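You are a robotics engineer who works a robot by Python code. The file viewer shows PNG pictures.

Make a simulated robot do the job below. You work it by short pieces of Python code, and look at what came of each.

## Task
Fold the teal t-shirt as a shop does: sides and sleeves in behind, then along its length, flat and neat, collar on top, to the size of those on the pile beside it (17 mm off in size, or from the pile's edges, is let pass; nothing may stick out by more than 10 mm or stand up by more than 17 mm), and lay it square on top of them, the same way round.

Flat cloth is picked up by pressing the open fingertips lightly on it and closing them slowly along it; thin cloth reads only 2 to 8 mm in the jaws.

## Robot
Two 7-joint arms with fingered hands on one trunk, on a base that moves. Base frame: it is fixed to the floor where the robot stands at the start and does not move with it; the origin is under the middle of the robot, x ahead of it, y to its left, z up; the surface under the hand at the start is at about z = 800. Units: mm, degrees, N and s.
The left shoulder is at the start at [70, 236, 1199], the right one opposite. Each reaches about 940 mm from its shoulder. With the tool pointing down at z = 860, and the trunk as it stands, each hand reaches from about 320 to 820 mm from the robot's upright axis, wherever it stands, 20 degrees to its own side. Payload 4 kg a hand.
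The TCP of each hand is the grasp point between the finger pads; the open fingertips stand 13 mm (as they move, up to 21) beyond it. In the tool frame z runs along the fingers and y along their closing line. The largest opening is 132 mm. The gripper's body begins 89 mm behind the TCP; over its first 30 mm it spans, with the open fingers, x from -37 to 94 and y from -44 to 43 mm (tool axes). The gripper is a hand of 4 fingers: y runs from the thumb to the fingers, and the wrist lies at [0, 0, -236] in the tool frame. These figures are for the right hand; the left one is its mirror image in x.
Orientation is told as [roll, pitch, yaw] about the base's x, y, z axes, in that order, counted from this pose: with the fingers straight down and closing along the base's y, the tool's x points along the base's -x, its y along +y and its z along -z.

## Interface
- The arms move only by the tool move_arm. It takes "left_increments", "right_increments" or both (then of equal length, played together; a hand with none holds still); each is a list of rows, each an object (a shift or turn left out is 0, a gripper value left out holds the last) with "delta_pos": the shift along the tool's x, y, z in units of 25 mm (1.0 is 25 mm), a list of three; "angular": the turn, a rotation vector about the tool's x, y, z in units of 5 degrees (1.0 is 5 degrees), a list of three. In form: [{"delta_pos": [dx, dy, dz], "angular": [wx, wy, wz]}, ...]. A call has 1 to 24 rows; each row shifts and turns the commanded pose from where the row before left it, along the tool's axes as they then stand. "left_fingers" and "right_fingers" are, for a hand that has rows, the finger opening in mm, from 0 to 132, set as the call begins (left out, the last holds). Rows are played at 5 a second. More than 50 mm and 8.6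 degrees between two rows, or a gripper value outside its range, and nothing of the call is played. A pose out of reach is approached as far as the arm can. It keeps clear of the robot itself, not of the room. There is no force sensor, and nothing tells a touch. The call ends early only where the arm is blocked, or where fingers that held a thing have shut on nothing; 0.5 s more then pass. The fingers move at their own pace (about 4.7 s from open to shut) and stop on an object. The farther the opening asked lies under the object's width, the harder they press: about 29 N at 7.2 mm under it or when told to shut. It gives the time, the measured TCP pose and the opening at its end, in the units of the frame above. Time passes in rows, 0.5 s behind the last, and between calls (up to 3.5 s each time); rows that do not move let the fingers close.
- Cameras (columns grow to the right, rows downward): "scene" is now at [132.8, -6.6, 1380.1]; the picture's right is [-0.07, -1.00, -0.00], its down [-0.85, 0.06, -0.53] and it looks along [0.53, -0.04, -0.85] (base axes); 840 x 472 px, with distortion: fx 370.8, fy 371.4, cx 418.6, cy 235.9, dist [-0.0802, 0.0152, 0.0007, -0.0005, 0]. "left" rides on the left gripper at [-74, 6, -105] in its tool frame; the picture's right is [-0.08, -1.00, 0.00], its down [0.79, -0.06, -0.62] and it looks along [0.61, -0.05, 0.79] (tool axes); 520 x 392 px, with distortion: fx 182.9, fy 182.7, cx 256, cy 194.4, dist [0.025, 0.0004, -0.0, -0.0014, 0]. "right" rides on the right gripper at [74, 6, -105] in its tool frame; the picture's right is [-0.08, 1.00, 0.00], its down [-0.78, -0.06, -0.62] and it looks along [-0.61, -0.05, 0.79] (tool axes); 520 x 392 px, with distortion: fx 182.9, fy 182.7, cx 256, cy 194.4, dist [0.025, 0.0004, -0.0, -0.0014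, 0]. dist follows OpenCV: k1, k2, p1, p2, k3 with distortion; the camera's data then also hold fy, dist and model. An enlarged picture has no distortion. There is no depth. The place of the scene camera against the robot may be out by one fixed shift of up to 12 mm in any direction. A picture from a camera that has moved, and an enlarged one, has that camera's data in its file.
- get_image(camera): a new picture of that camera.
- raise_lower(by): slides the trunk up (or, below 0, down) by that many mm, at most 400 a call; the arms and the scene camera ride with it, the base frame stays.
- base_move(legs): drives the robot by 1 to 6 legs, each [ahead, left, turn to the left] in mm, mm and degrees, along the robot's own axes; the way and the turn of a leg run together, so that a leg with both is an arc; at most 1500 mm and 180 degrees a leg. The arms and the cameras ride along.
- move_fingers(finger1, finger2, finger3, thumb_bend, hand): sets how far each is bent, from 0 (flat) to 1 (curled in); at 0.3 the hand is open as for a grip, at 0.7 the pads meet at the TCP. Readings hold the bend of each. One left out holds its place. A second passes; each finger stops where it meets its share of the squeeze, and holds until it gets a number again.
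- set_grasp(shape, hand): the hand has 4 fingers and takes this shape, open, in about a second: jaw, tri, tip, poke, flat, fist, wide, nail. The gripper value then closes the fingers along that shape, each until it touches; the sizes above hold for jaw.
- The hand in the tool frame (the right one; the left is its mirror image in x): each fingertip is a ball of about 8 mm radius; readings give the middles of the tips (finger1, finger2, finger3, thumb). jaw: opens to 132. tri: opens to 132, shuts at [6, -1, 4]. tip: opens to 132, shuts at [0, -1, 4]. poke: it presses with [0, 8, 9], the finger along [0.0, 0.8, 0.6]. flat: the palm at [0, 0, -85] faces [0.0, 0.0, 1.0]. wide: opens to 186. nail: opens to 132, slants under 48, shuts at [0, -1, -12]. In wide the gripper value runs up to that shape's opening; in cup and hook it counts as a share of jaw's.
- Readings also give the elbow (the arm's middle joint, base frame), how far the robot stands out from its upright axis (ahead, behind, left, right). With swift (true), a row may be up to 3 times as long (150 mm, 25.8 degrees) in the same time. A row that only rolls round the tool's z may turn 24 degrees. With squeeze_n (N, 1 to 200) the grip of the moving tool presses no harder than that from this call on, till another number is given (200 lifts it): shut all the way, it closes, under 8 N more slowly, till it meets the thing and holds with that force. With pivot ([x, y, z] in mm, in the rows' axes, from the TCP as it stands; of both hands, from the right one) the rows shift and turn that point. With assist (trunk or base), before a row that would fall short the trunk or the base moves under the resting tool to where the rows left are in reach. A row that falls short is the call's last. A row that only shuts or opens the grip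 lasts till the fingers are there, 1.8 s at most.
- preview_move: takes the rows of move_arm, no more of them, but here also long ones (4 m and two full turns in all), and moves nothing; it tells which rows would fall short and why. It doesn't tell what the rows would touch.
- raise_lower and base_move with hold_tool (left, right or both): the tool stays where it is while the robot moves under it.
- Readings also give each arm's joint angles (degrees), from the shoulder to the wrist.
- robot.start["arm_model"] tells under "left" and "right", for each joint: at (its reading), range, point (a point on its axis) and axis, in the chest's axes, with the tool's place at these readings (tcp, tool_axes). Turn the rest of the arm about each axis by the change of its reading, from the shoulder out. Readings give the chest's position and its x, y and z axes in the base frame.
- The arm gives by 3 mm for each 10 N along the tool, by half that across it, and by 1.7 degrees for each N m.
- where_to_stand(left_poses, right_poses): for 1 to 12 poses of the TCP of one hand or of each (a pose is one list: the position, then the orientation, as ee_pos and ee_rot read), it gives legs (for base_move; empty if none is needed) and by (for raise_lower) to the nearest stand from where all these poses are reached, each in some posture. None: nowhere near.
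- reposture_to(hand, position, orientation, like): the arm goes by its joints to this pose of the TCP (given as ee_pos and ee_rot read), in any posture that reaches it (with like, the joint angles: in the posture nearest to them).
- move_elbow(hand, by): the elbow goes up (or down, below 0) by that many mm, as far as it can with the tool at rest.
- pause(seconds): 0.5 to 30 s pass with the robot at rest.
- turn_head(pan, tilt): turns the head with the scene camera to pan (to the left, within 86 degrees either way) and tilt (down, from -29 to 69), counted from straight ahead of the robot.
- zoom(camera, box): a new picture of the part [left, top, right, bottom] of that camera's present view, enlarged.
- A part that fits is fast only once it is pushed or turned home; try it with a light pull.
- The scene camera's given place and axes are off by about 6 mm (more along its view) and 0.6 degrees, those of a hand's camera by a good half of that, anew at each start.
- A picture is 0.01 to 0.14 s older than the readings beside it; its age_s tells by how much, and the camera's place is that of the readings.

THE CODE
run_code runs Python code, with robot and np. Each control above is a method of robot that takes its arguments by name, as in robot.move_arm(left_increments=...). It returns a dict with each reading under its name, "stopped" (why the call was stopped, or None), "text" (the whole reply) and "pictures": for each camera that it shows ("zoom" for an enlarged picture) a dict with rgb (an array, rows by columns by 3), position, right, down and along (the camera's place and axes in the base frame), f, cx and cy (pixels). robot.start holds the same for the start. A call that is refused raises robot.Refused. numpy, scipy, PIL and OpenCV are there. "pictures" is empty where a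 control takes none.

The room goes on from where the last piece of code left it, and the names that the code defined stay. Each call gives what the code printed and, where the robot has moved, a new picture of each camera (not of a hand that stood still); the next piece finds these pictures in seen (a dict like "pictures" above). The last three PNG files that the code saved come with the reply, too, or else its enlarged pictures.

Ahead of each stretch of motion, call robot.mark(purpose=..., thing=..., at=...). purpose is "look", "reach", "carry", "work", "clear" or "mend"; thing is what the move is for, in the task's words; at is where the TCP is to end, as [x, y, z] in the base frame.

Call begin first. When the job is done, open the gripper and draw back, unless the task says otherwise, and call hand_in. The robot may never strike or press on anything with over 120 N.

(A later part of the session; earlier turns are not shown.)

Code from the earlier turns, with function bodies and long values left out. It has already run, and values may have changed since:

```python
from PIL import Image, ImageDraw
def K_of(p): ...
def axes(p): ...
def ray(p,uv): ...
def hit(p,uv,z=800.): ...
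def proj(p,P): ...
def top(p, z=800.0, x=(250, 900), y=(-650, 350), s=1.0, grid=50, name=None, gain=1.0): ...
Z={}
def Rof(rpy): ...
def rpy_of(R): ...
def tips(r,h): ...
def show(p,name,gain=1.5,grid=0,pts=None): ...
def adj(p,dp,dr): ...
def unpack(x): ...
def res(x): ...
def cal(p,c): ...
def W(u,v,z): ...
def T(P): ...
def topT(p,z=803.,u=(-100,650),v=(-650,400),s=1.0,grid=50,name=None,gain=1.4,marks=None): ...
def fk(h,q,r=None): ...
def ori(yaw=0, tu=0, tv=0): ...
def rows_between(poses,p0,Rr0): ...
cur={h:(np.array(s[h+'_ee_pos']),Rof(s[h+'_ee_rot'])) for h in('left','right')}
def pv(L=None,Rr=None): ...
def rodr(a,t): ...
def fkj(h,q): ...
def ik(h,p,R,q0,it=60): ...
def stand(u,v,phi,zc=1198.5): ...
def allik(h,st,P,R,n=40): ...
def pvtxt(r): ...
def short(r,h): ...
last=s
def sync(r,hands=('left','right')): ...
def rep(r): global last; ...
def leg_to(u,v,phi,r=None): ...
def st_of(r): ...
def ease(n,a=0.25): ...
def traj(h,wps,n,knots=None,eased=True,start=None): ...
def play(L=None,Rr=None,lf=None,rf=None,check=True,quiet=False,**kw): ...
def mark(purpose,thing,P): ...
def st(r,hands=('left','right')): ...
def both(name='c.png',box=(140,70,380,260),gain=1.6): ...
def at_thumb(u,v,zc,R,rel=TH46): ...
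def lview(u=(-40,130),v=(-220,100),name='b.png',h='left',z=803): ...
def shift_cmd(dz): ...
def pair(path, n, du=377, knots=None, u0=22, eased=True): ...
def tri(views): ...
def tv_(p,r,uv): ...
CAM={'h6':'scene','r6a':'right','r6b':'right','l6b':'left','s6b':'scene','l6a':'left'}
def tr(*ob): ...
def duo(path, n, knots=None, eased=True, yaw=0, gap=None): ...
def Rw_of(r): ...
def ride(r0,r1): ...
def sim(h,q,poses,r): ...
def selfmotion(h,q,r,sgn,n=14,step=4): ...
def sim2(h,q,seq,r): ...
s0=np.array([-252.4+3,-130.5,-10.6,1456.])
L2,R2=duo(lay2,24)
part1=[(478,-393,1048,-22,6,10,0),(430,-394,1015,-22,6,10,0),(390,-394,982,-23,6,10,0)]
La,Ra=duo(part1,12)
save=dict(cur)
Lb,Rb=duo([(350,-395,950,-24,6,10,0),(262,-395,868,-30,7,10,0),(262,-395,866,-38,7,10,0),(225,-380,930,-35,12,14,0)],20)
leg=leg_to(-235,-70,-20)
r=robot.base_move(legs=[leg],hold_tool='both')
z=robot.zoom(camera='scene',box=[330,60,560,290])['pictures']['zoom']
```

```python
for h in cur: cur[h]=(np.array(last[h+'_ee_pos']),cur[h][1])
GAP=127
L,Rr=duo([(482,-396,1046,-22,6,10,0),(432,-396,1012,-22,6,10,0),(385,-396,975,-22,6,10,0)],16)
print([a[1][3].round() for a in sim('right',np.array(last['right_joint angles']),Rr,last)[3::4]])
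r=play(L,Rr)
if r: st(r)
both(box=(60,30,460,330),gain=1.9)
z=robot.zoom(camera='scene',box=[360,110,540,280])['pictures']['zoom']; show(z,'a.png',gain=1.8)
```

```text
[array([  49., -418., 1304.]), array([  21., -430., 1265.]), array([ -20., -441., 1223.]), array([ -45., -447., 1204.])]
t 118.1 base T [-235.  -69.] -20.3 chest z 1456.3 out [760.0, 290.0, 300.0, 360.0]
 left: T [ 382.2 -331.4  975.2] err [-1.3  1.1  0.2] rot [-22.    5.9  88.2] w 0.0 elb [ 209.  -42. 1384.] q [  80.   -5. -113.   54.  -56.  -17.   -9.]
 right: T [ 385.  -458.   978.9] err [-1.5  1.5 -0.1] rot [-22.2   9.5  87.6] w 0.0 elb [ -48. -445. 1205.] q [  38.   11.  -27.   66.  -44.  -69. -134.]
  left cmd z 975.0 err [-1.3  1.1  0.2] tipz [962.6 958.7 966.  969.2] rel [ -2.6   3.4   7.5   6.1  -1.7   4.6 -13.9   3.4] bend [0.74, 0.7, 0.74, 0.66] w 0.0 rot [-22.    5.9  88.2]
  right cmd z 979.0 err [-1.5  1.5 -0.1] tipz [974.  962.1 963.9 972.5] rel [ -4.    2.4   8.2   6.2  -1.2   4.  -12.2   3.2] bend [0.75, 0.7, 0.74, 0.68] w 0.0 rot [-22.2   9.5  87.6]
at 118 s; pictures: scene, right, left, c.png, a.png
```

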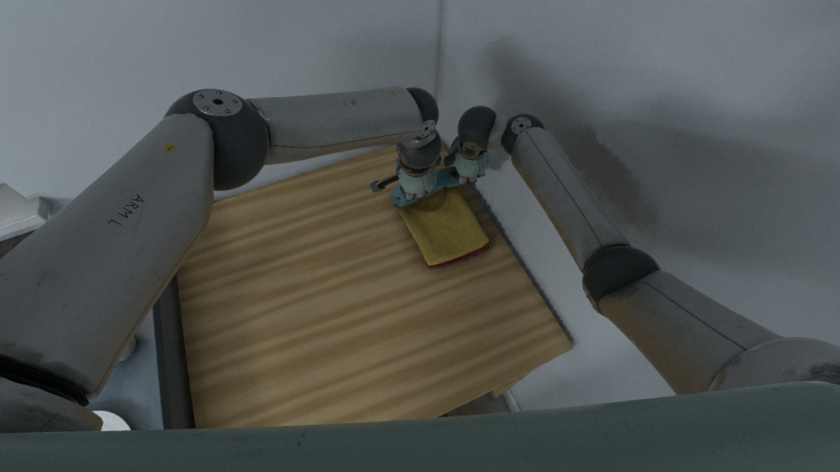

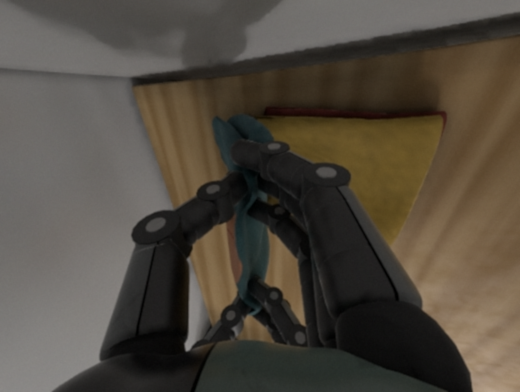

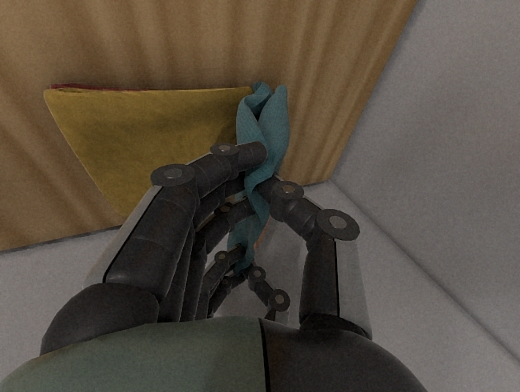

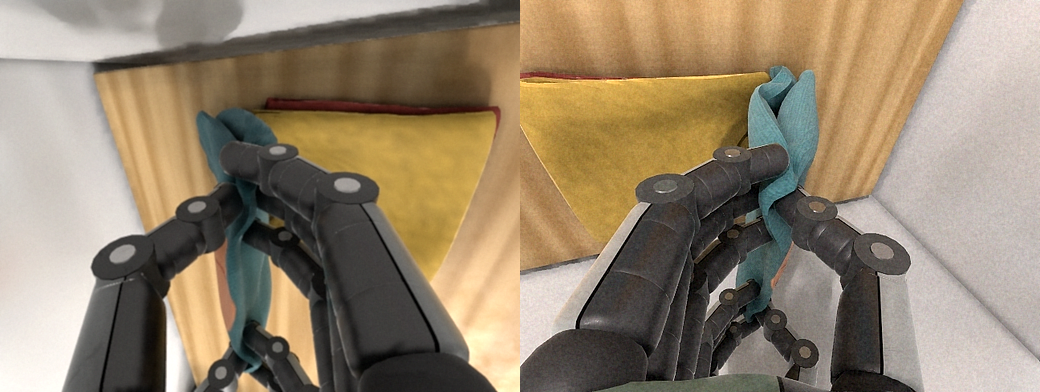

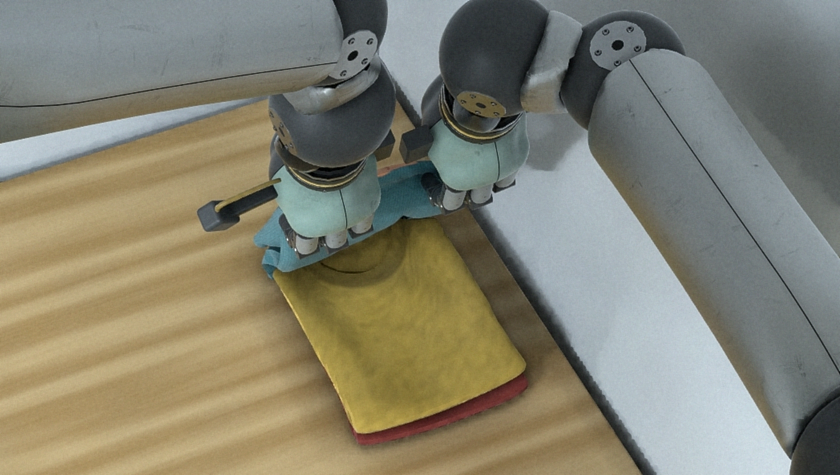

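```python
Z['l9']=robot.zoom(camera='left',box=[200,65,330,175])['pictures']['zoom']; show(Z['l9'],'a.png',gain=2.3)
Z['r9']=robot.zoom(camera='right',box=[185,90,315,190])['pictures']['zoom']; show(Z['r9'],'b.png',gain=2.4)
Z['s9']=robot.zoom(camera='scene',box=[370,160,480,225])['pictures']['zoom']; show(Z['s9'],'c.png',gain=2.0)
Lb,Rb=duo([(335,-396,935,-24,6,10,0),(262,-396,870,-30,7,10,0),(262,-396,866,-38,7,10,0),(240,-380,930,-35,12,14,0)],20)
q=np.array(last['right_joint angles']); print(T(fk('right',q,last)[2][3]))
for q2,pts,ok in selfmotion('right',q,last,1,n=10,step=6):
    o=sim('right',q2,Rb,last)
    print('  ',q2.round(),pts[3].round(),'-> end',o[-1][0].round(),'min v',min(a[1][3][1] for a in o).round(),min(a[1][4][1] for a in o).round(),all(a[2] for a in o))
```

```text
[ -46.1 -447.  1204.3]
   [  37.   10.  -25.   67.  -41.  -70. -138.] [ -49. -441. 1199.] -> end [  13.   35.  -43.  102.  -10.  -61. -139.] min v -516.0 -465.0 True
   [  36.    9.  -23.   67.  -38.  -72. -142.] [ -52. -434. 1194.] -> end [  11.   33.  -41.  102.   -8.  -61. -143.] min v -507.0 -461.0 True
   [  35.    8.  -22.   68.  -35.  -73. -146.] [ -54. -428. 1189.] -> end [  10.   32.  -39.  102.   -7.  -62. -146.] min v -497.0 -458.0 True
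   [  34.    7.  -20.   69.  -31.  -74. -151.] [ -56. -422. 1185.] -> end [   8.   30.  -36.  102.   -5.  -62. -150.] min v -487.0 -454.0 True
   [  33.    6.  -19.   69.  -28.  -74. -155.] [ -58. -416. 1182.] -> end [   6.   28.  -34.  102.   -3.  -62. -155.] min v -475.0 -449.0 True
   [  32.    5.  -19.   70.  -24.  -75. -159.] [ -60. -410. 1179.] -> end [   5.   26.  -32.  102.   -1.  -62. -159.] min v -463.0 -444.0 True
   [  31.    5.  -18.   70.  -20.  -75. -164.] [ -61. -404. 1176.] -> end [   3.   24.  -30.  102.    0.  -62. -164.] min v -449.0 -439.0 True
   [  31.    4.  -17.   71.  -16.  -76. -168.] [ -62. -399. 1174.] -> end [   2.   21.  -27.  102.    3.  -62. -169.] min v -435.0 -434.0 True
   [  30.    3.  -17.   71.  -13.  -76. -171.] [ -62. -395. 1172.] -> end [   1.   20.  -26.  102.    4.  -62. -171.] min v -428.0 -430.0 True
   [  30.    3.  -17.   71.  -13.  -76. -171.] [ -62. -395. 1172.] -> end [   1.   20.  -26.  102.    4.  -62. -171.] min v -428.0 -430.0 True
at 118 s; pictures: a.png, b.png, c.png
```

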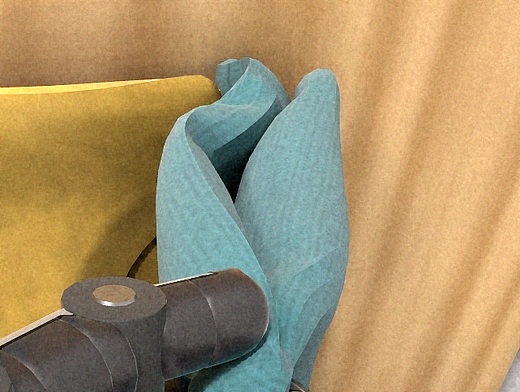

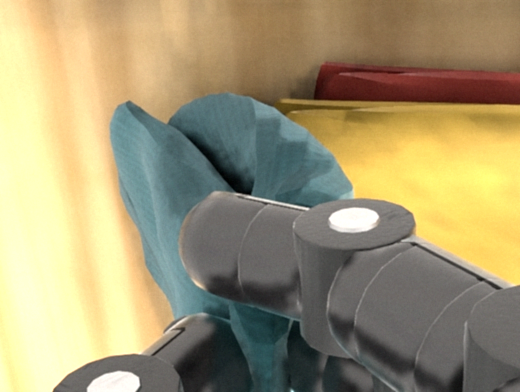

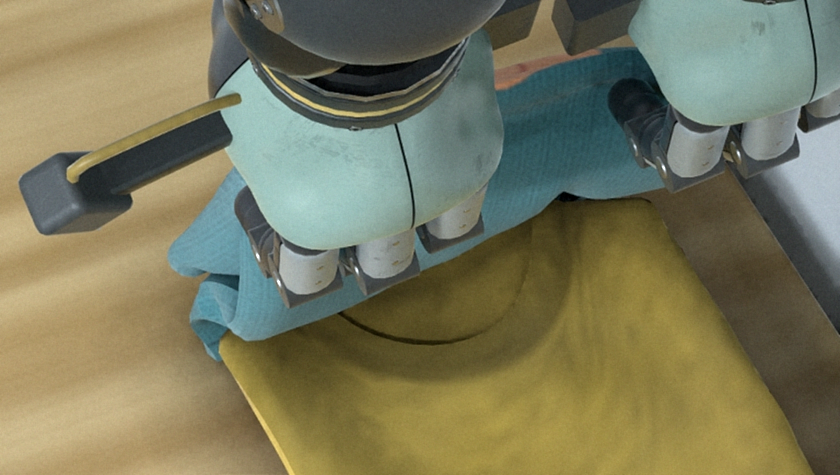

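```python
r=robot.move_elbow(hand='right',by=-25); rep(r)
L,Rr=duo([(335,-396,948,-24,6,10,0),(290,-396,908,-27,6,10,0),(268,-396,880,-30,6,10,0)],14)
o=sim('right',np.array(last['right_joint angles']),Rr,last); print([a[1][3].round() for a in o[3::3]],o[-1][0])
if min(a[1][3][1] for a in o)>-478:
    r=play(L,Rr)
    if r: st(r)
both(box=(60,30,460,330),gain=1.9)
z=robot.zoom(camera='scene',box=[360,140,540,290])['pictures']['zoom']; show(z,'a.png',gain=1.8)
```

```text
t 119.5 base T [-235.  -69.] -20.3 chest z 1456.4 out [760.0, 290.0, 300.0, 330.0]
 left: T [ 382.3 -331.2  975.1] err [-1.2  1.3  0.1] rot [-22.    5.9  88.2] w 0.0 elb [ 209.  -42. 1384.] q [  80.   -5. -113.   54.  -56.  -17.   -9.]
 right: T [ 385.5 -457.7  979.7] err [-1.   1.8  0.7] rot [-22.2   9.4  87.6] w 0.0 elb [ -60. -412. 1181.] q [  33.    6.  -19.   69.  -26.  -75. -157.]
[array([ -94., -418., 1161.]), array([-134., -425., 1146.]), array([-171., -436., 1138.]), array([-201., -447., 1137.])] [  10.6   20.5  -26.6   87.3  -15.9  -57.6 -154.1]
t 123.0 base T [-235.  -69.] -20.3 chest z 1456.0 out [640.0, 290.0, 300.0, 450.0]
 left: T [ 264.8 -329.6  880.3] err [-1.7  2.9  0.3] rot [-29.9   5.6  87.7] w 0.0 elb [ 170.  -64. 1318.] q [  68.  -10. -120.   62.  -54.  -38.    4.]
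 right: T [ 267.6 -455.9  884.4] err [-1.9  3.6  0.4] rot [-30.3   9.6  86.8] w 0.0 elb [-200. -472. 1149.] q [  14.   25.  -33.   88.  -18.  -57. -144.]
  left cmd z 880.0 err [-1.7  2.9  0.3] tipz [868.4 863.2 871.4 876.2] rel [ -2.6   3.4   7.5   6.1  -1.7   4.6 -13.9   3.4] bend [0.74, 0.7, 0.74, 0.66] w 0.0 rot [-29.9   5.6  87.7]
  right cmd z 884.0 err [-1.9  3.6  0.4] tipz [880.2 867.  869.8 879.7] rel [ -4.    2.4   8.2   6.2  -1.2   4.  -12.2   3.2] bend [0.75, 0.7, 0.74, 0.68] w 0.0 rot [-30.3   9.6  86.8]
at 123 s; pictures: scene, right, left, c.png, a.png
```

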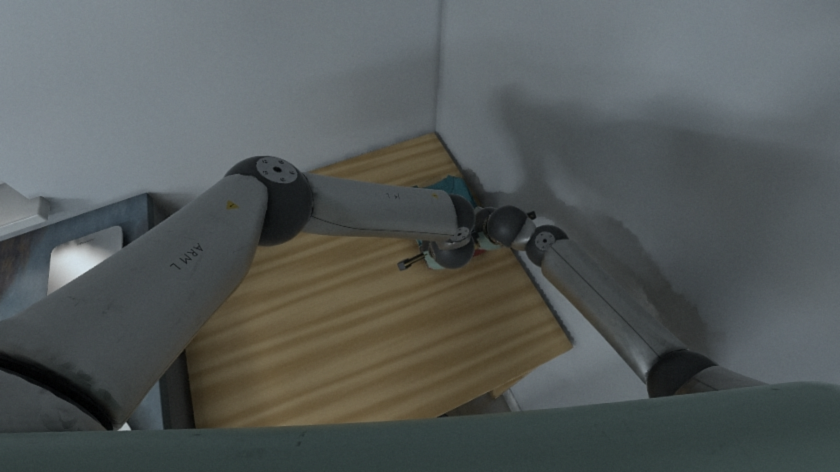

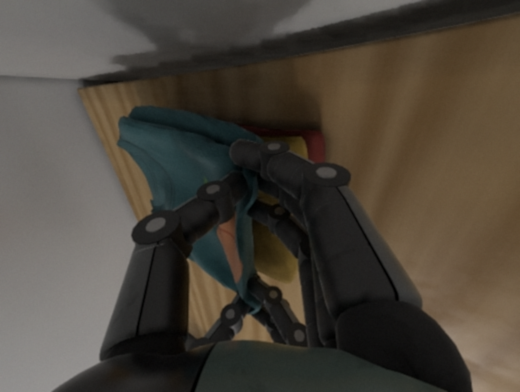

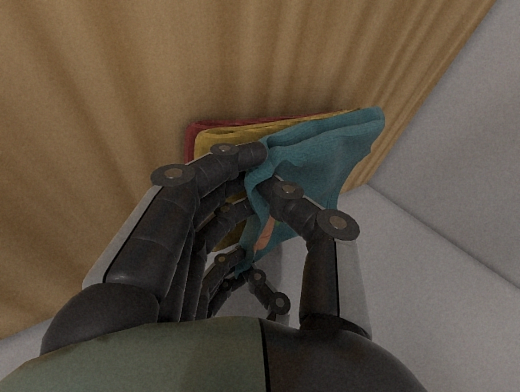

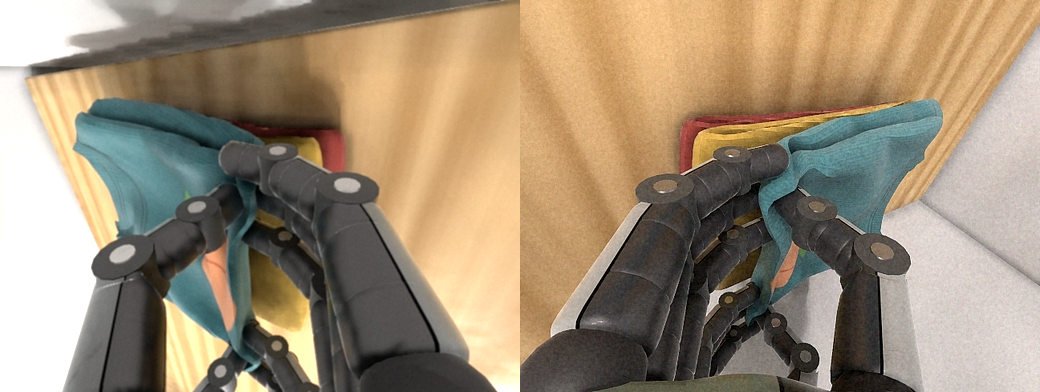

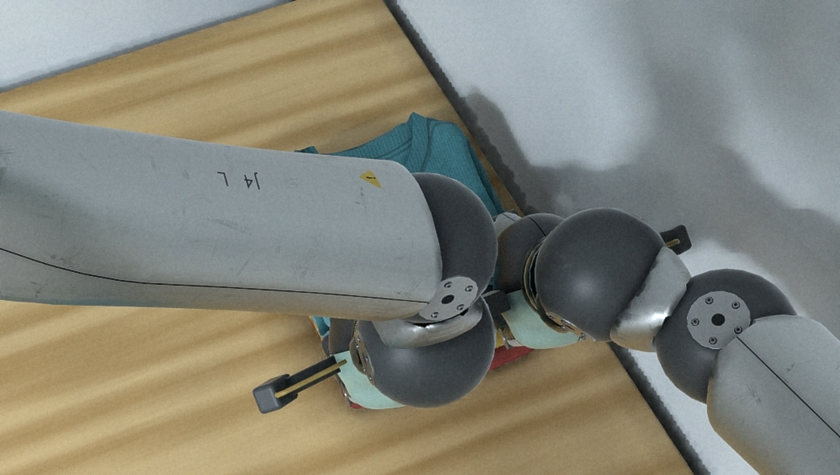

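```python
def tops(z,name,hands=('left','right'),u=(200,540),v=(-560,-260),sc=1.8):
    ims=[]
    for h in hands:
        p=robot.get_image(camera=h)['pictures'][h] if h!='scene' else robot.zoom(camera='scene',box=[380,150,530,290])['pictures']['zoom']
        topT(cal(p,h),z=z,u=u,v=v,s=sc,grid=20,name='tmp.png',gain=1.8,marks=[(243,-309),(243,-483),(444,-308),(444,-485)])
        ims.append(np.array(Image.open('tmp.png')))
    Image.fromarray(np.hstack(ims)).save(name)
tops(848,'a.png')
Z['l10']=robot.zoom(camera='left',box=[170,80,400,250])['pictures']['zoom']; show(Z['l10'],'b.png',gain=2.3,grid=50)
Z['r10']=robot.zoom(camera='right',box=[100,85,340,265])['pictures']['zoom']; show(Z['r10'],'c.png',gain=2.4,grid=50)
CAM.update(l10='left',r10='right')
```

```text
at 123 s; pictures: a.png, b.png, c.png
```

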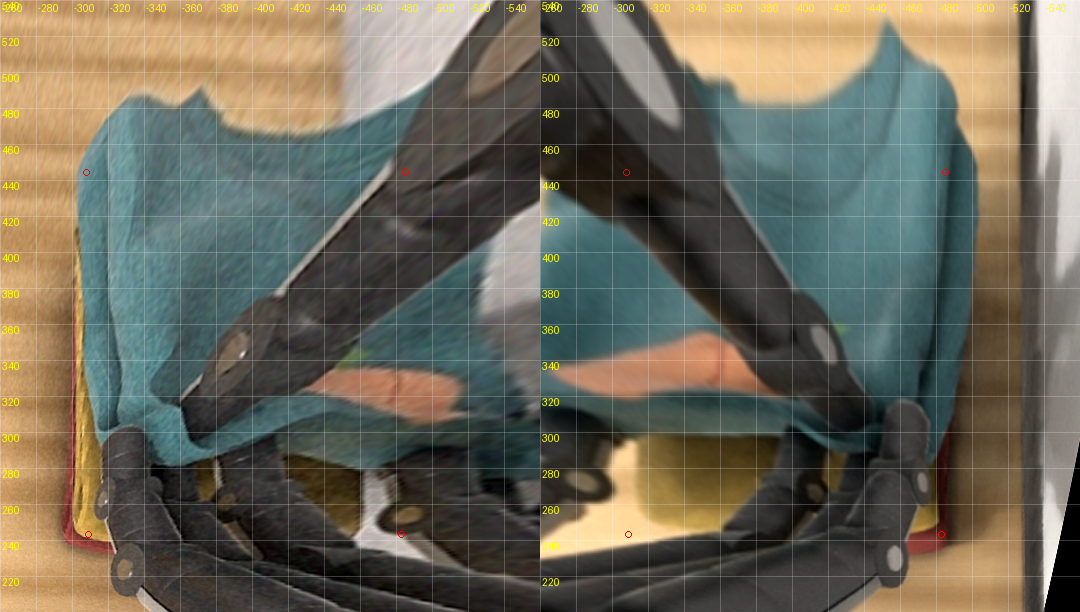

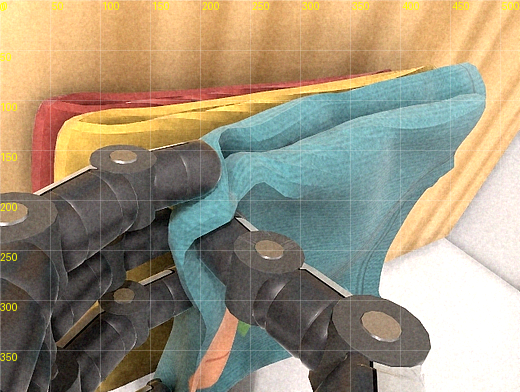

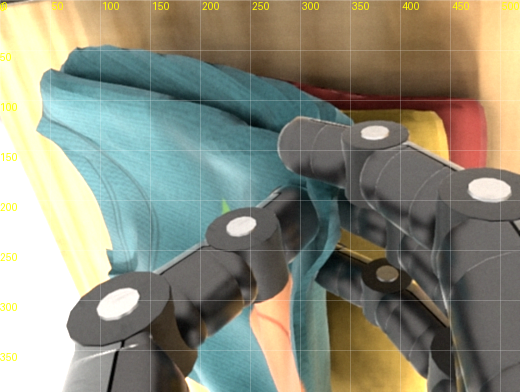

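```python
Z['s10']=robot.zoom(camera='scene',box=[400,160,500,220])['pictures']['zoom']; show(Z['s10'],'a.png',gain=2.0,grid=50); CAM['s10']='scene'
Z['l10b']=robot.zoom(camera='left',box=[300,90,400,170])['pictures']['zoom']; show(Z['l10b'],'b.png',gain=2.4,grid=50); CAM['l10b']='left'
Z['r10b']=robot.zoom(camera='right',box=[105,90,245,220])['pictures']['zoom']; show(Z['r10b'],'c.png',gain=2.6,grid=50); CAM['r10b']='right'
for k in('s10','l10b','r10b'): print(k,T(cal(Z[k],CAM[k])['position']))
```

```text
s10 [-120.8 -115.7 1641.5]
l10b [ 215.4 -244.1  964.3]
r10b [ 207.7 -508.6  980.8]
at 123 s; pictures: a.png, b.png, c.png
```

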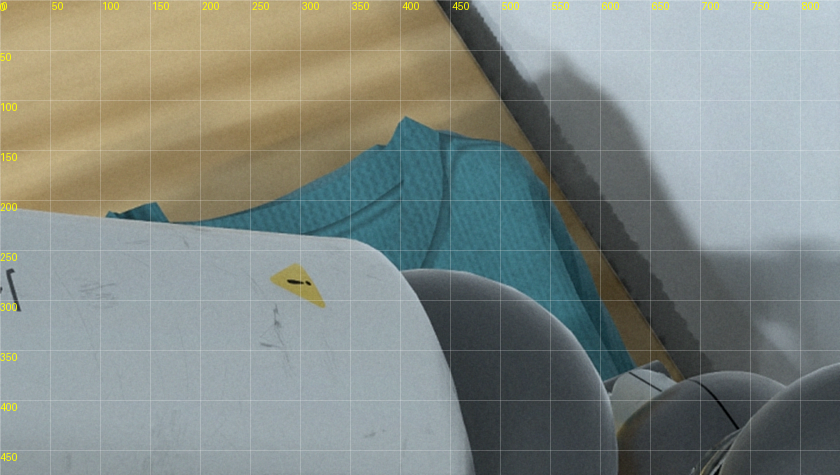

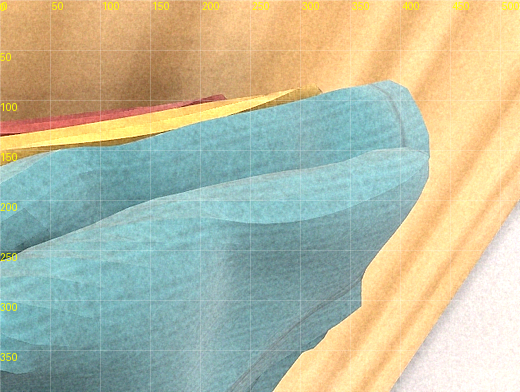

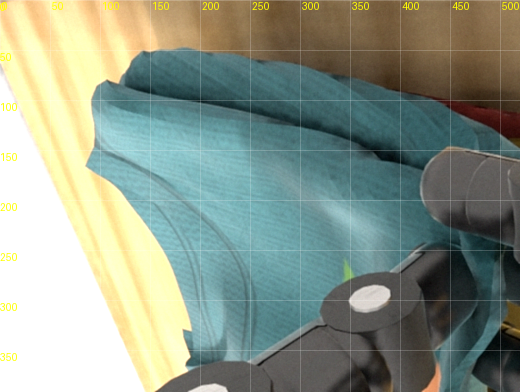

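```python
print('R peak',tr(('s10',(405,117)),('r10b',(87,163))))
print('L peak',tr(('s10',(156,202)),('r10b',(183,329)),('l10b',(361,306))))
print('R shoulder',tr(('s10',(512,148)),('r10b',(105,82))))
print('R lower edge',tr(('s10',(560,205)),('r10b',(170,49))))
for zz in(838,846,854): print(zz,'lower R',T(hit(cal(Z['r10b'],'right'),[(143,52),(180,48),(300,70),(400,97)],zz))[:,:2].round().tolist(),'lower L',T(hit(cal(Z['l10b'],'left'),[(390,82),(425,135),(320,95),(150,135)],zz))[:,:2].round().tolist())
for zz in(854,862,870): print(zz,'upper R',T(hit(cal(Z['r10b'],'right'),[(105,82),(200,100),(350,140)],zz))[:,:2].round().tolist(),'upper L',T(hit(cal(Z['l10b'],'left'),[(425,152),(300,163),(150,200)],zz))[:,:2].round().tolist())
```

```text
R peak (array([ 452.9, -465.7,  878.1]), [0.9, 0.9])
L peak (array([ 476.2, -374. ,  853.6]), [7.8, 2.2, 8.0])
R shoulder (array([ 428.4, -494.5,  873.9]), [0.3, 0.3])
R lower edge (array([ 408.4, -504. ,  860.3]), [0.3, 0.3])
838 lower R [[465.0, -502.0], [438.0, -503.0], [373.0, -495.0], [330.0, -488.0]] lower L [[464.0, -309.0], [495.0, -325.0], [436.0, -309.0], [381.0, -312.0]]
846 lower R [[450.0, -502.0], [425.0, -503.0], [363.0, -496.0], [323.0, -489.0]] lower L [[448.0, -305.0], [477.0, -320.0], [422.0, -305.0], [370.0, -308.0]]
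854 lower R [[436.0, -503.0], [412.0, -504.0], [354.0, -497.0], [316.0, -490.0]] lower L [[432.0, -301.0], [460.0, -315.0], [408.0, -301.0], [360.0, -304.0]]
854 upper R [[470.0, -492.0], [409.0, -487.0], [338.0, -477.0]] upper L [[464.0, -320.0], [413.0, -316.0], [367.0, -317.0]]
862 upper R [[454.0, -493.0], [397.0, -488.0], [330.0, -479.0]] upper L [[446.0, -314.0], [399.0, -311.0], [356.0, -312.0]]
870 upper R [[437.0, -494.0], [384.0, -490.0], [322.0, -481.0]] upper L [[428.0, -309.0], [384.0, -305.0], [345.0, -307.0]]
at 123 s; pictures: none, as the robot has not moved
```

```python
r=robot.move_elbow(hand='right',by=-12); rep(r)
L,Rr=duo([(261,-396,872,-31,6,10,0),(256,-396,864,-32,6,10,0)],6)
r=play(L,Rr)
if r: st(r)
tops(856,'a.png')
both(box=(100,70,400,290),gain=2.1)
```

```text
t 123.6 base T [-235.  -69.] -20.3 chest z 1456.8 out [640.0, 290.0, 300.0, 420.0]
 left: T [ 264.9 -329.3  880.5] err [-1.6  3.2  0.5] rot [-29.9   5.7  87.7] w 0.0 elb [ 170.  -64. 1318.] q [  68.  -10. -121.   62.  -54.  -38.    4.]
 right: T [ 267.7 -455.7  885.1] err [-1.8  3.8  1.1] rot [-30.3   9.4  86.9] w 0.0 elb [-205. -448. 1138.] q [  11.   21.  -28.   88.  -15.  -58. -153.]
t 125.3 base T [-235.  -69.] -20.3 chest z 1456.6 out [620.0, 290.0, 300.0, 450.0]
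 left: T [ 253.1 -329.1  864.1] err [-1.4  3.4  0.1] rot [-31.9   5.8  87.7] w 0.0 elb [ 160.  -62. 1298.] q [  65.  -11. -120.   60.  -52.  -43.    3.]
 right: T [ 256.2 -456.   868.6] err [-1.3  3.5  0.6] rot [-32.    9.4  86.9] w 0.0 elb [-217. -464. 1144.] q [  10.   25.  -33.   87.  -12.  -53. -150.]
  left cmd z 864.0 err [-1.4  3.4  0.1] tipz [852.3 846.9 855.5 860.5] rel [ -2.6   3.4   7.5   6.1  -1.7   4.6 -13.9   3.4] bend [0.74, 0.7, 0.74, 0.66] w 0.0 rot [-31.9   5.8  87.7]
  right cmd z 868.0 err [-1.3  3.5  0.6] tipz [864.5 851.1 854.2 864.3] rel [ -4.    2.4   8.2   6.2  -1.2   4.  -12.2   3.2] bend [0.75, 0.7, 0.74, 0.68] w 0.0 rot [-32.    9.4  86.9]
at 125 s; pictures: scene, right, left, tmp.png, a.png, c.png
```

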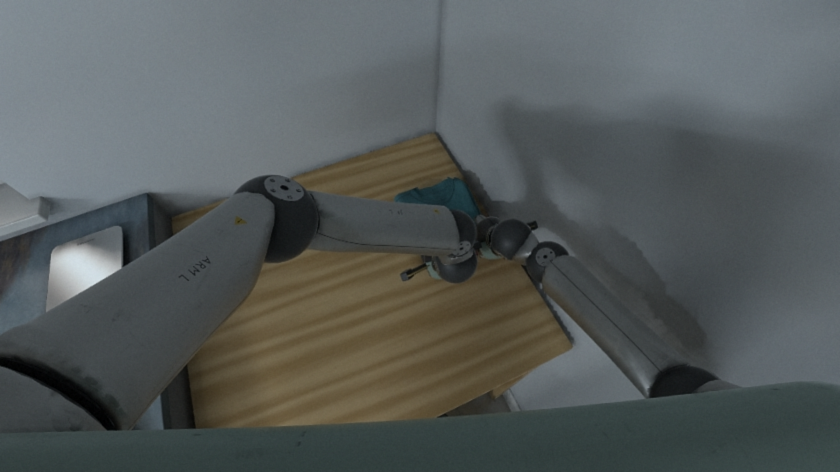

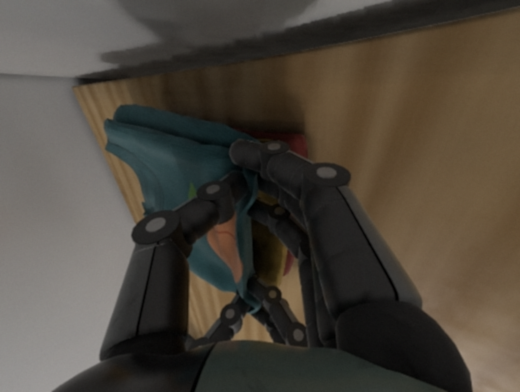

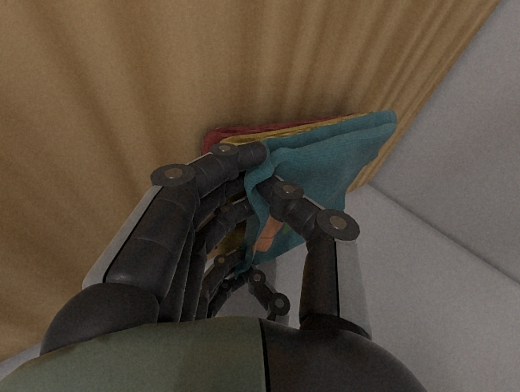

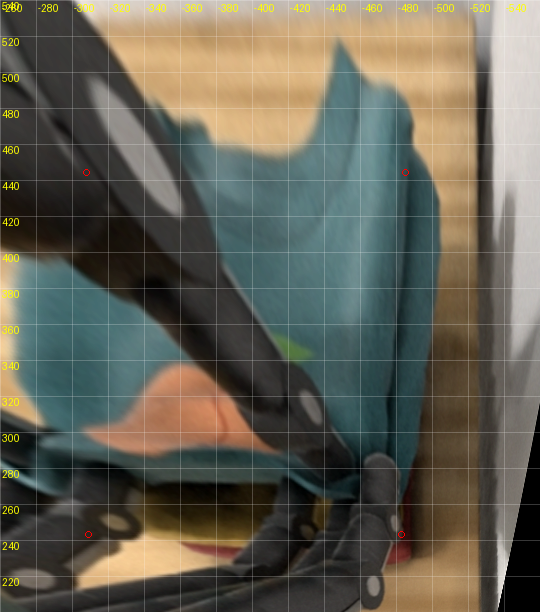

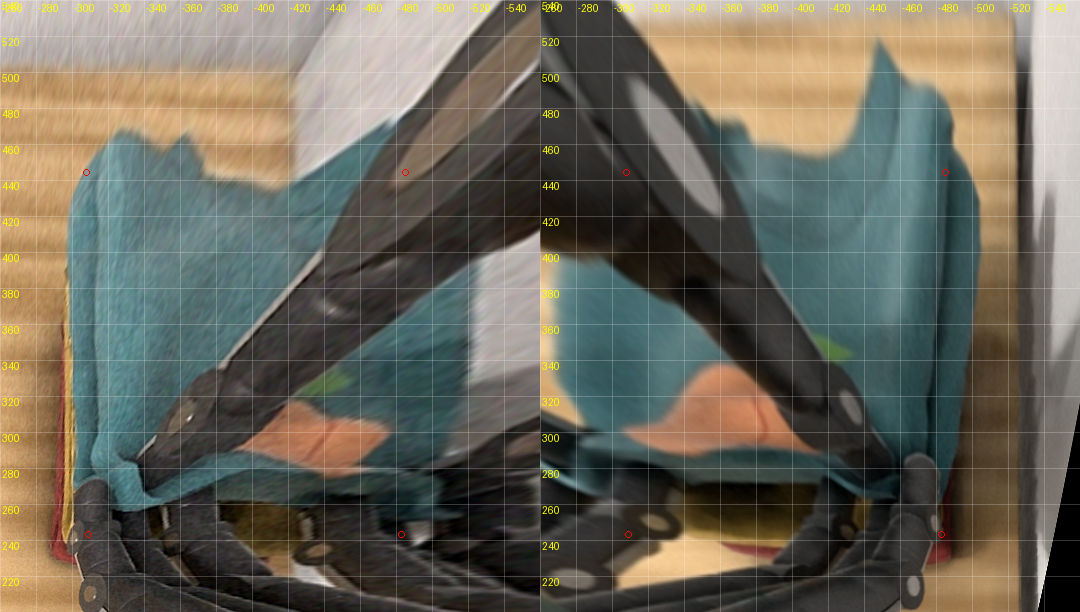

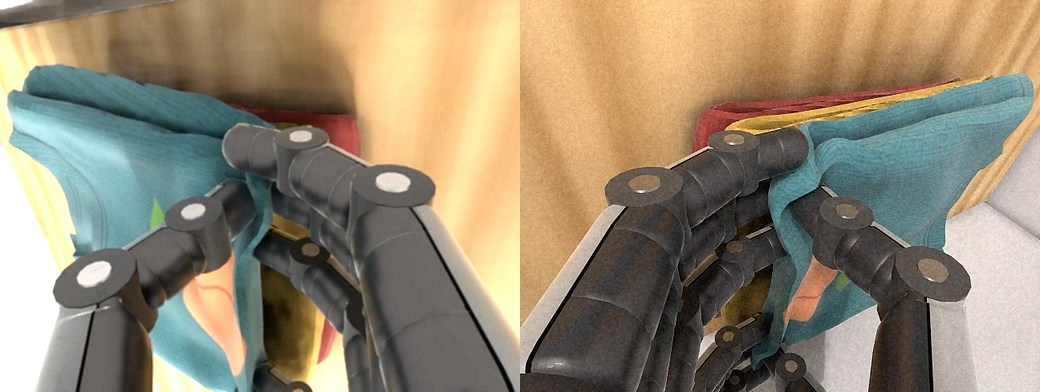

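```python
mark('clear','teal t-shirt',W(290,-430,990))
r=play([cur['left']]*5,[cur['right']]*5,lf=36,rf=36,check=False,quiet=True); st(r); print(r['stopped'],T(r['right_elbow']))
L=traj('left',[(W(238,-330,880),ori(90,-30,7)),(W(240,-310,925),ori(90,-25,10)),(W(300,-250,990),ori(90,-10,15))],14,knots=[0,.2,.5,1])
Rr=traj('right',[(W(242,-457,884),ori(90,-30,10)),(W(246,-445,929),ori(90,-26,10)),(W(320,-430,1000),ori(90,-20,6))],14,knots=[0,.2,.5,1])
o=sim('right',np.array(last['right_joint angles']),Rr,last); print([a[1][3].round() for a in o[1::3]],o[-1][0])
if min(a[1][3][1] for a in o)>-482:
    r=play(L,Rr,lf=70,rf=70)
tops(860,'a.png',hands=('left','right','scene'),sc=1.5)
both(box=(60,30,460,330),gain=2.0)
z=robot.zoom(camera='scene',box=[380,160,520,280])['pictures']['zoom']; show(z,'b.png',gain=1.9)
```

```text
left cmd z 864.0 err [-1.7  3.8  0.1] tipz [836.4 838.8 841.2 868.4] rel [ 24.9   5.   25.7   4.5  25.2   4.7 -28.7   3.2] bend [0.6, 0.59, 0.59, 0.59] w 36.7 rot [-31.9   5.8  87.8]
  right cmd z 868.0 err [-1.7  2.9  0.5] tipz [846.8 841.3 838.5 872.4] rel [ 26.4   4.5  25.7   6.9  26.3   5.4 -28.3   3.6] bend [0.59, 0.59, 0.59, 0.59] w 35.4 rot [-32.    9.4  86.8]
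None [-216.8 -465.4 1144.1]
[array([-222., -469., 1145.]), array([-221., -461., 1141.]), array([-198., -428., 1131.]), array([-138., -386., 1134.]), array([ -95., -375., 1150.])] [  23.3    0.9   -5.8   85.4  -44.3  -86.6 -150. ]
t 131.1 base T [-235.  -69.] -20.3 chest z 1455.8 out [700.0, 290.0, 410.0, 300.0]
 left: T [ 298.5 -246.4  990.4] err [-1.5  3.6  0.4] rot [-10.   15.   88.2] w 68.9 elb [ 254.  104. 1386.] q [  79.   21. -105.   91.  -55.  -20.   -5.]
 right: T [ 319.1 -427.2 1001.3] err [-0.9  2.8  1.3] rot [-20.    6.   88.2] w 69.4 elb [ -98. -373. 1148.] q [  23.    1.   -6.   86.  -44.  -87. -149.]
at 131 s; pictures: scene, right, left, a.png, c.png, b.png
```

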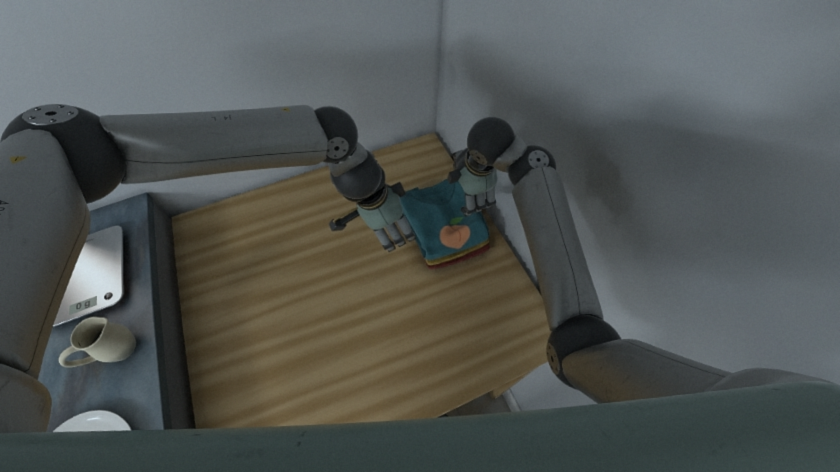

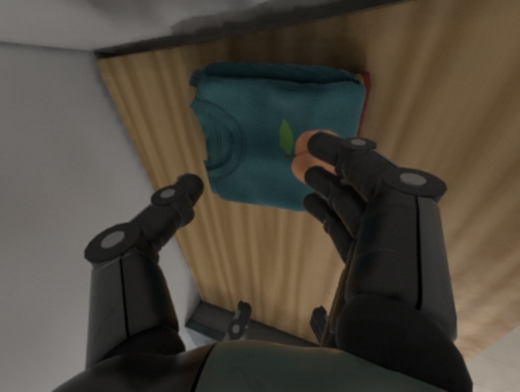

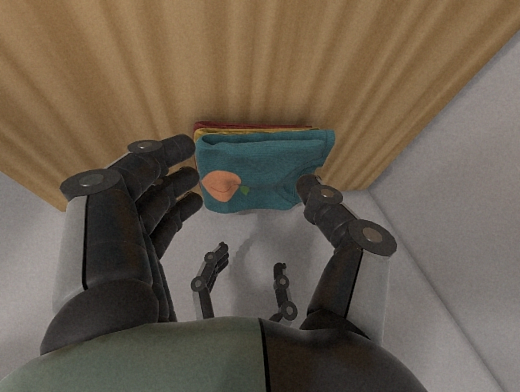

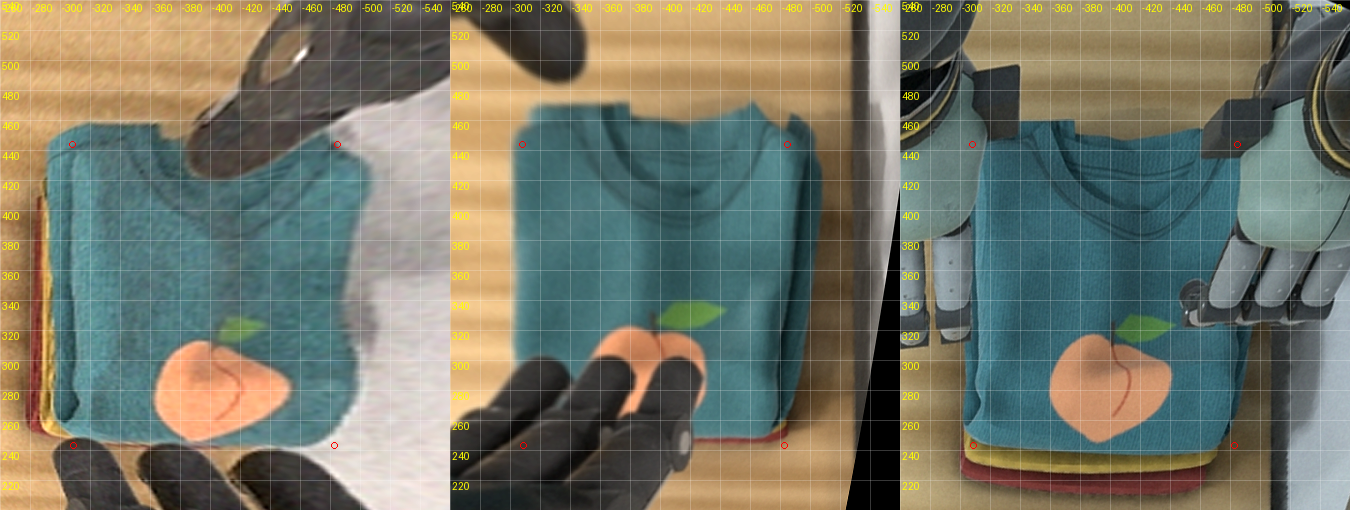

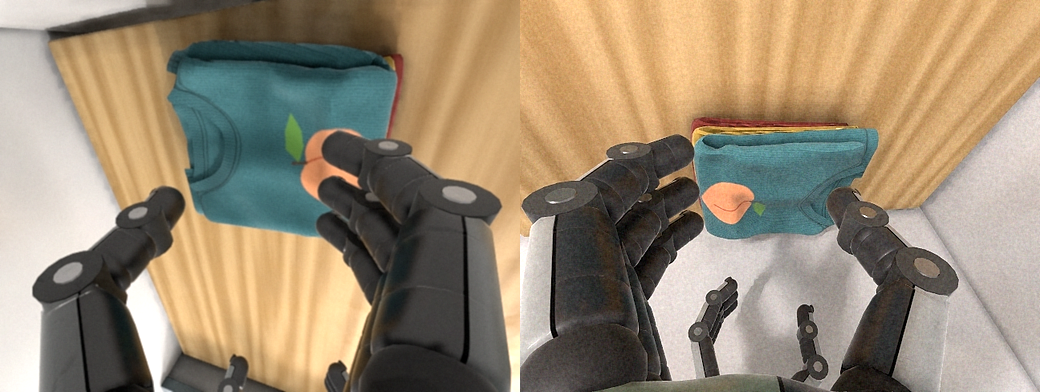

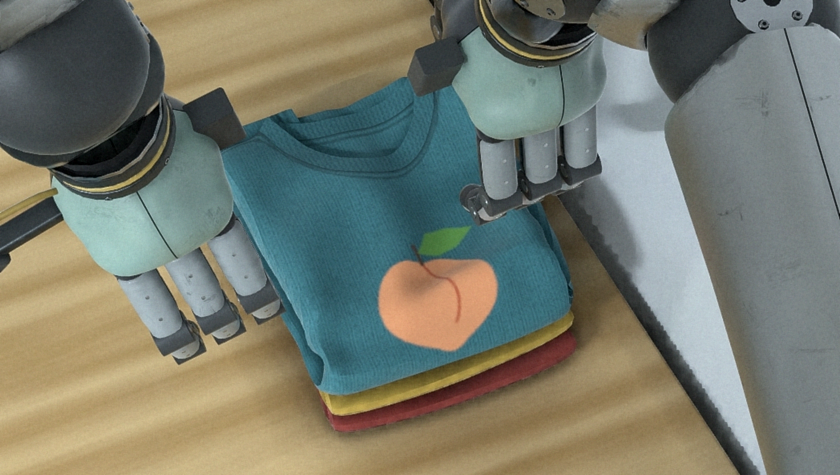

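```python
Z['s11']=robot.zoom(camera='scene',box=[395,175,505,272])['pictures']['zoom']; show(Z['s11'],'a.png',gain=2.0,grid=50)
Z['l11']=robot.zoom(camera='left',box=[185,105,345,225])['pictures']['zoom']; show(Z['l11'],'b.png',gain=2.3,grid=50)
Z['r11']=robot.zoom(camera='right',box=[175,52,385,215])['pictures']['zoom']; show(Z['r11'],'c.png',gain=2.5,grid=50)
CAM.update(s11='scene',l11='left',r11='right'); S11=last
for k in('s11','l11','r11'): print(k,T(cal(Z[k],CAM[k])['position']),Z[k]['f'])
```

```text
s11 [-119.6 -114.1 1641.3] 1805.8
l11 [ 282.8 -146.5 1072.2] 597.4
r11 [ 277.  -487.3 1102.7] 444.7
at 131 s; pictures: a.png, b.png, c.png
```

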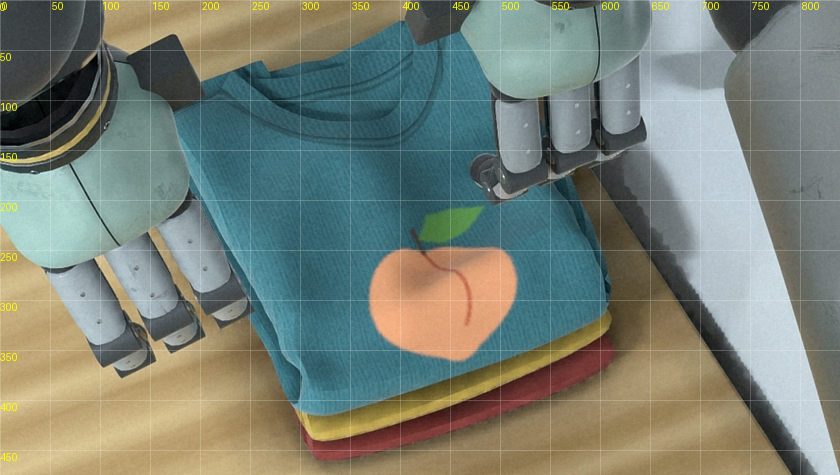

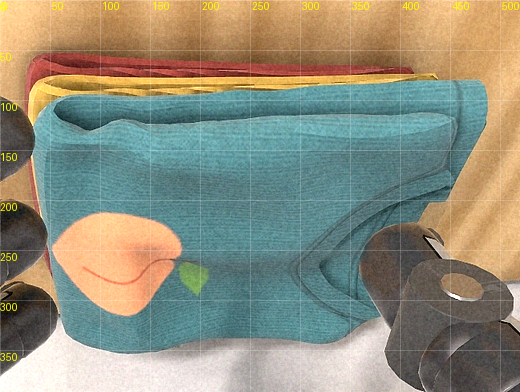

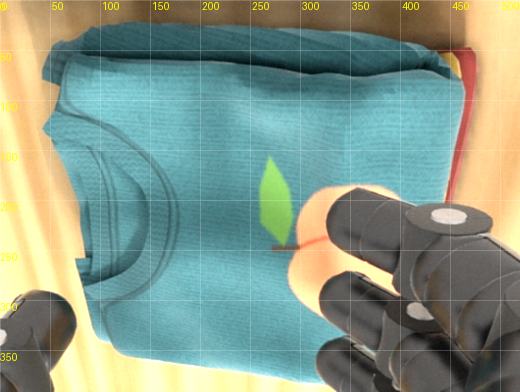

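```python
F={'leaf tip':[('s11',(484,206)),('l11',(197,297)),('r11',(269,155))],
'leaf base':[('s11',(420,238)),('l11',(182,264)),('r11',(287,245))],
'stem top':[('s11',(412,229)),('r11',(272,248))],
'peach tip':[('s11',(463,359)),('l11',(53,247))],
'peach dimple':[('s11',(424,252)),('l11',(174,259)),('r11',(299,246))],
'crease end':[('s11',(467,326)),('l11',(83,267))],
'L shoulder':[('l11',(455,117)),('r11',(115,352))],
'hem L':[('l11',(487,88)),('r11',(95,338))],
'hem step':[('s11',(261,61)),('l11',(449,201)),('r11',(75,259))],
'R peak':[('s11',(404,21)),('r11',(43,128))],
'collar low':[('s11',(370,147)),('l11',(295,265)),('r11',(178,212))],
'near L top':[('s11',(303,392)),('l11',(50,115))],
'near R top':[('s11',(600,295)),('r11',(460,85))],
'yellow NL':[('s11',(312,432)),('l11',(33,88))],
'yellow FL':[('l11',(436,74)),('p7',(236,49)),('r2_pile',(443,229))],
'red NR':[('s11',(612,360)),('r11',(473,50))]}
for k,v in F.items(): print(k,tr(*v))
for zz in(845,855,865): print(zz,'lower R',T(hit(cal(Z['r11'],'right'),[(42,78),(48,45),(120,24),(250,28),(380,35),(450,65)],zz))[:,:2].round().tolist(),'upper R',T(hit(cal(Z['r11'],'right'),[(68,57),(200,62),(350,73),(440,72)],zz))[:,:2].round().tolist())
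```

```text
leaf tip (array([ 328.1, -445.3,  856.9]), [2.8, 3.2, 5.8])
leaf base (array([ 316.4, -400.7,  867. ]), [1.9, 3.3, 4.9])
stem top (array([ 325.9, -399.3,  866.8]), [4.2, 4.2])
peach tip (array([ 246.4, -392.3,  856.3]), [0.7, 0.7])
peach dimple (array([ 310.9, -399.7,  863.5]), [2.9, 1.9, 4.6])
crease end (array([ 260.2, -401.1,  863.1]), [0.2, 0.2])
L shoulder (array([ 443.2, -309.9,  865.7]), [5.6, 5.6])
hem L (array([ 469.4, -308.3,  847.8]), [8.1, 8.1])
hem step (array([ 468.9, -377.7,  853.3]), [4.2, 2.1, 5.8])
R peak (array([ 459. , -462.2,  864.2]), [7.2, 7.2])
collar low (array([ 383.9, -411.4,  860.4]), [5.5, 4.0, 4.8])
near L top (array([ 258.2, -308.4,  860. ]), [2.8, 2.8])
near R top (array([ 250.6, -472. ,  860.7]), [0.5, 0.5])
yellow NL (array([ 249. , -310.7,  835.4]), [1.0, 1.0])
yellow FL (array([ 447.8, -310.4,  828. ]), [4.5, 1.7, 2.9])
red NR (array([ 240.8, -484.2,  801.3]), [1.4, 1.4])
845 lower R [[476.0, -488.0], [466.0, -503.0], [418.0, -509.0], [346.0, -501.0], [286.0, -493.0], [255.0, -479.0]] upper R [[454.0, -497.0], [374.0, -488.0], [298.0, -478.0], [258.0, -476.0]]
855 lower R [[468.0, -488.0], [459.0, -503.0], [412.0, -508.0], [344.0, -500.0], [285.0, -492.0], [256.0, -479.0]] upper R [[447.0, -496.0], [370.0, -488.0], [297.0, -479.0], [259.0, -477.0]]
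865 lower R [[460.0, -488.0], [451.0, -502.0], [407.0, -507.0], [341.0, -500.0], [285.0, -492.0], [257.0, -479.0]] upper R [[440.0, -496.0], [366.0, -488.0], [296.0, -479.0], [260.0, -477.0]]
at 131 s; pictures: none, as the robot has not moved
```

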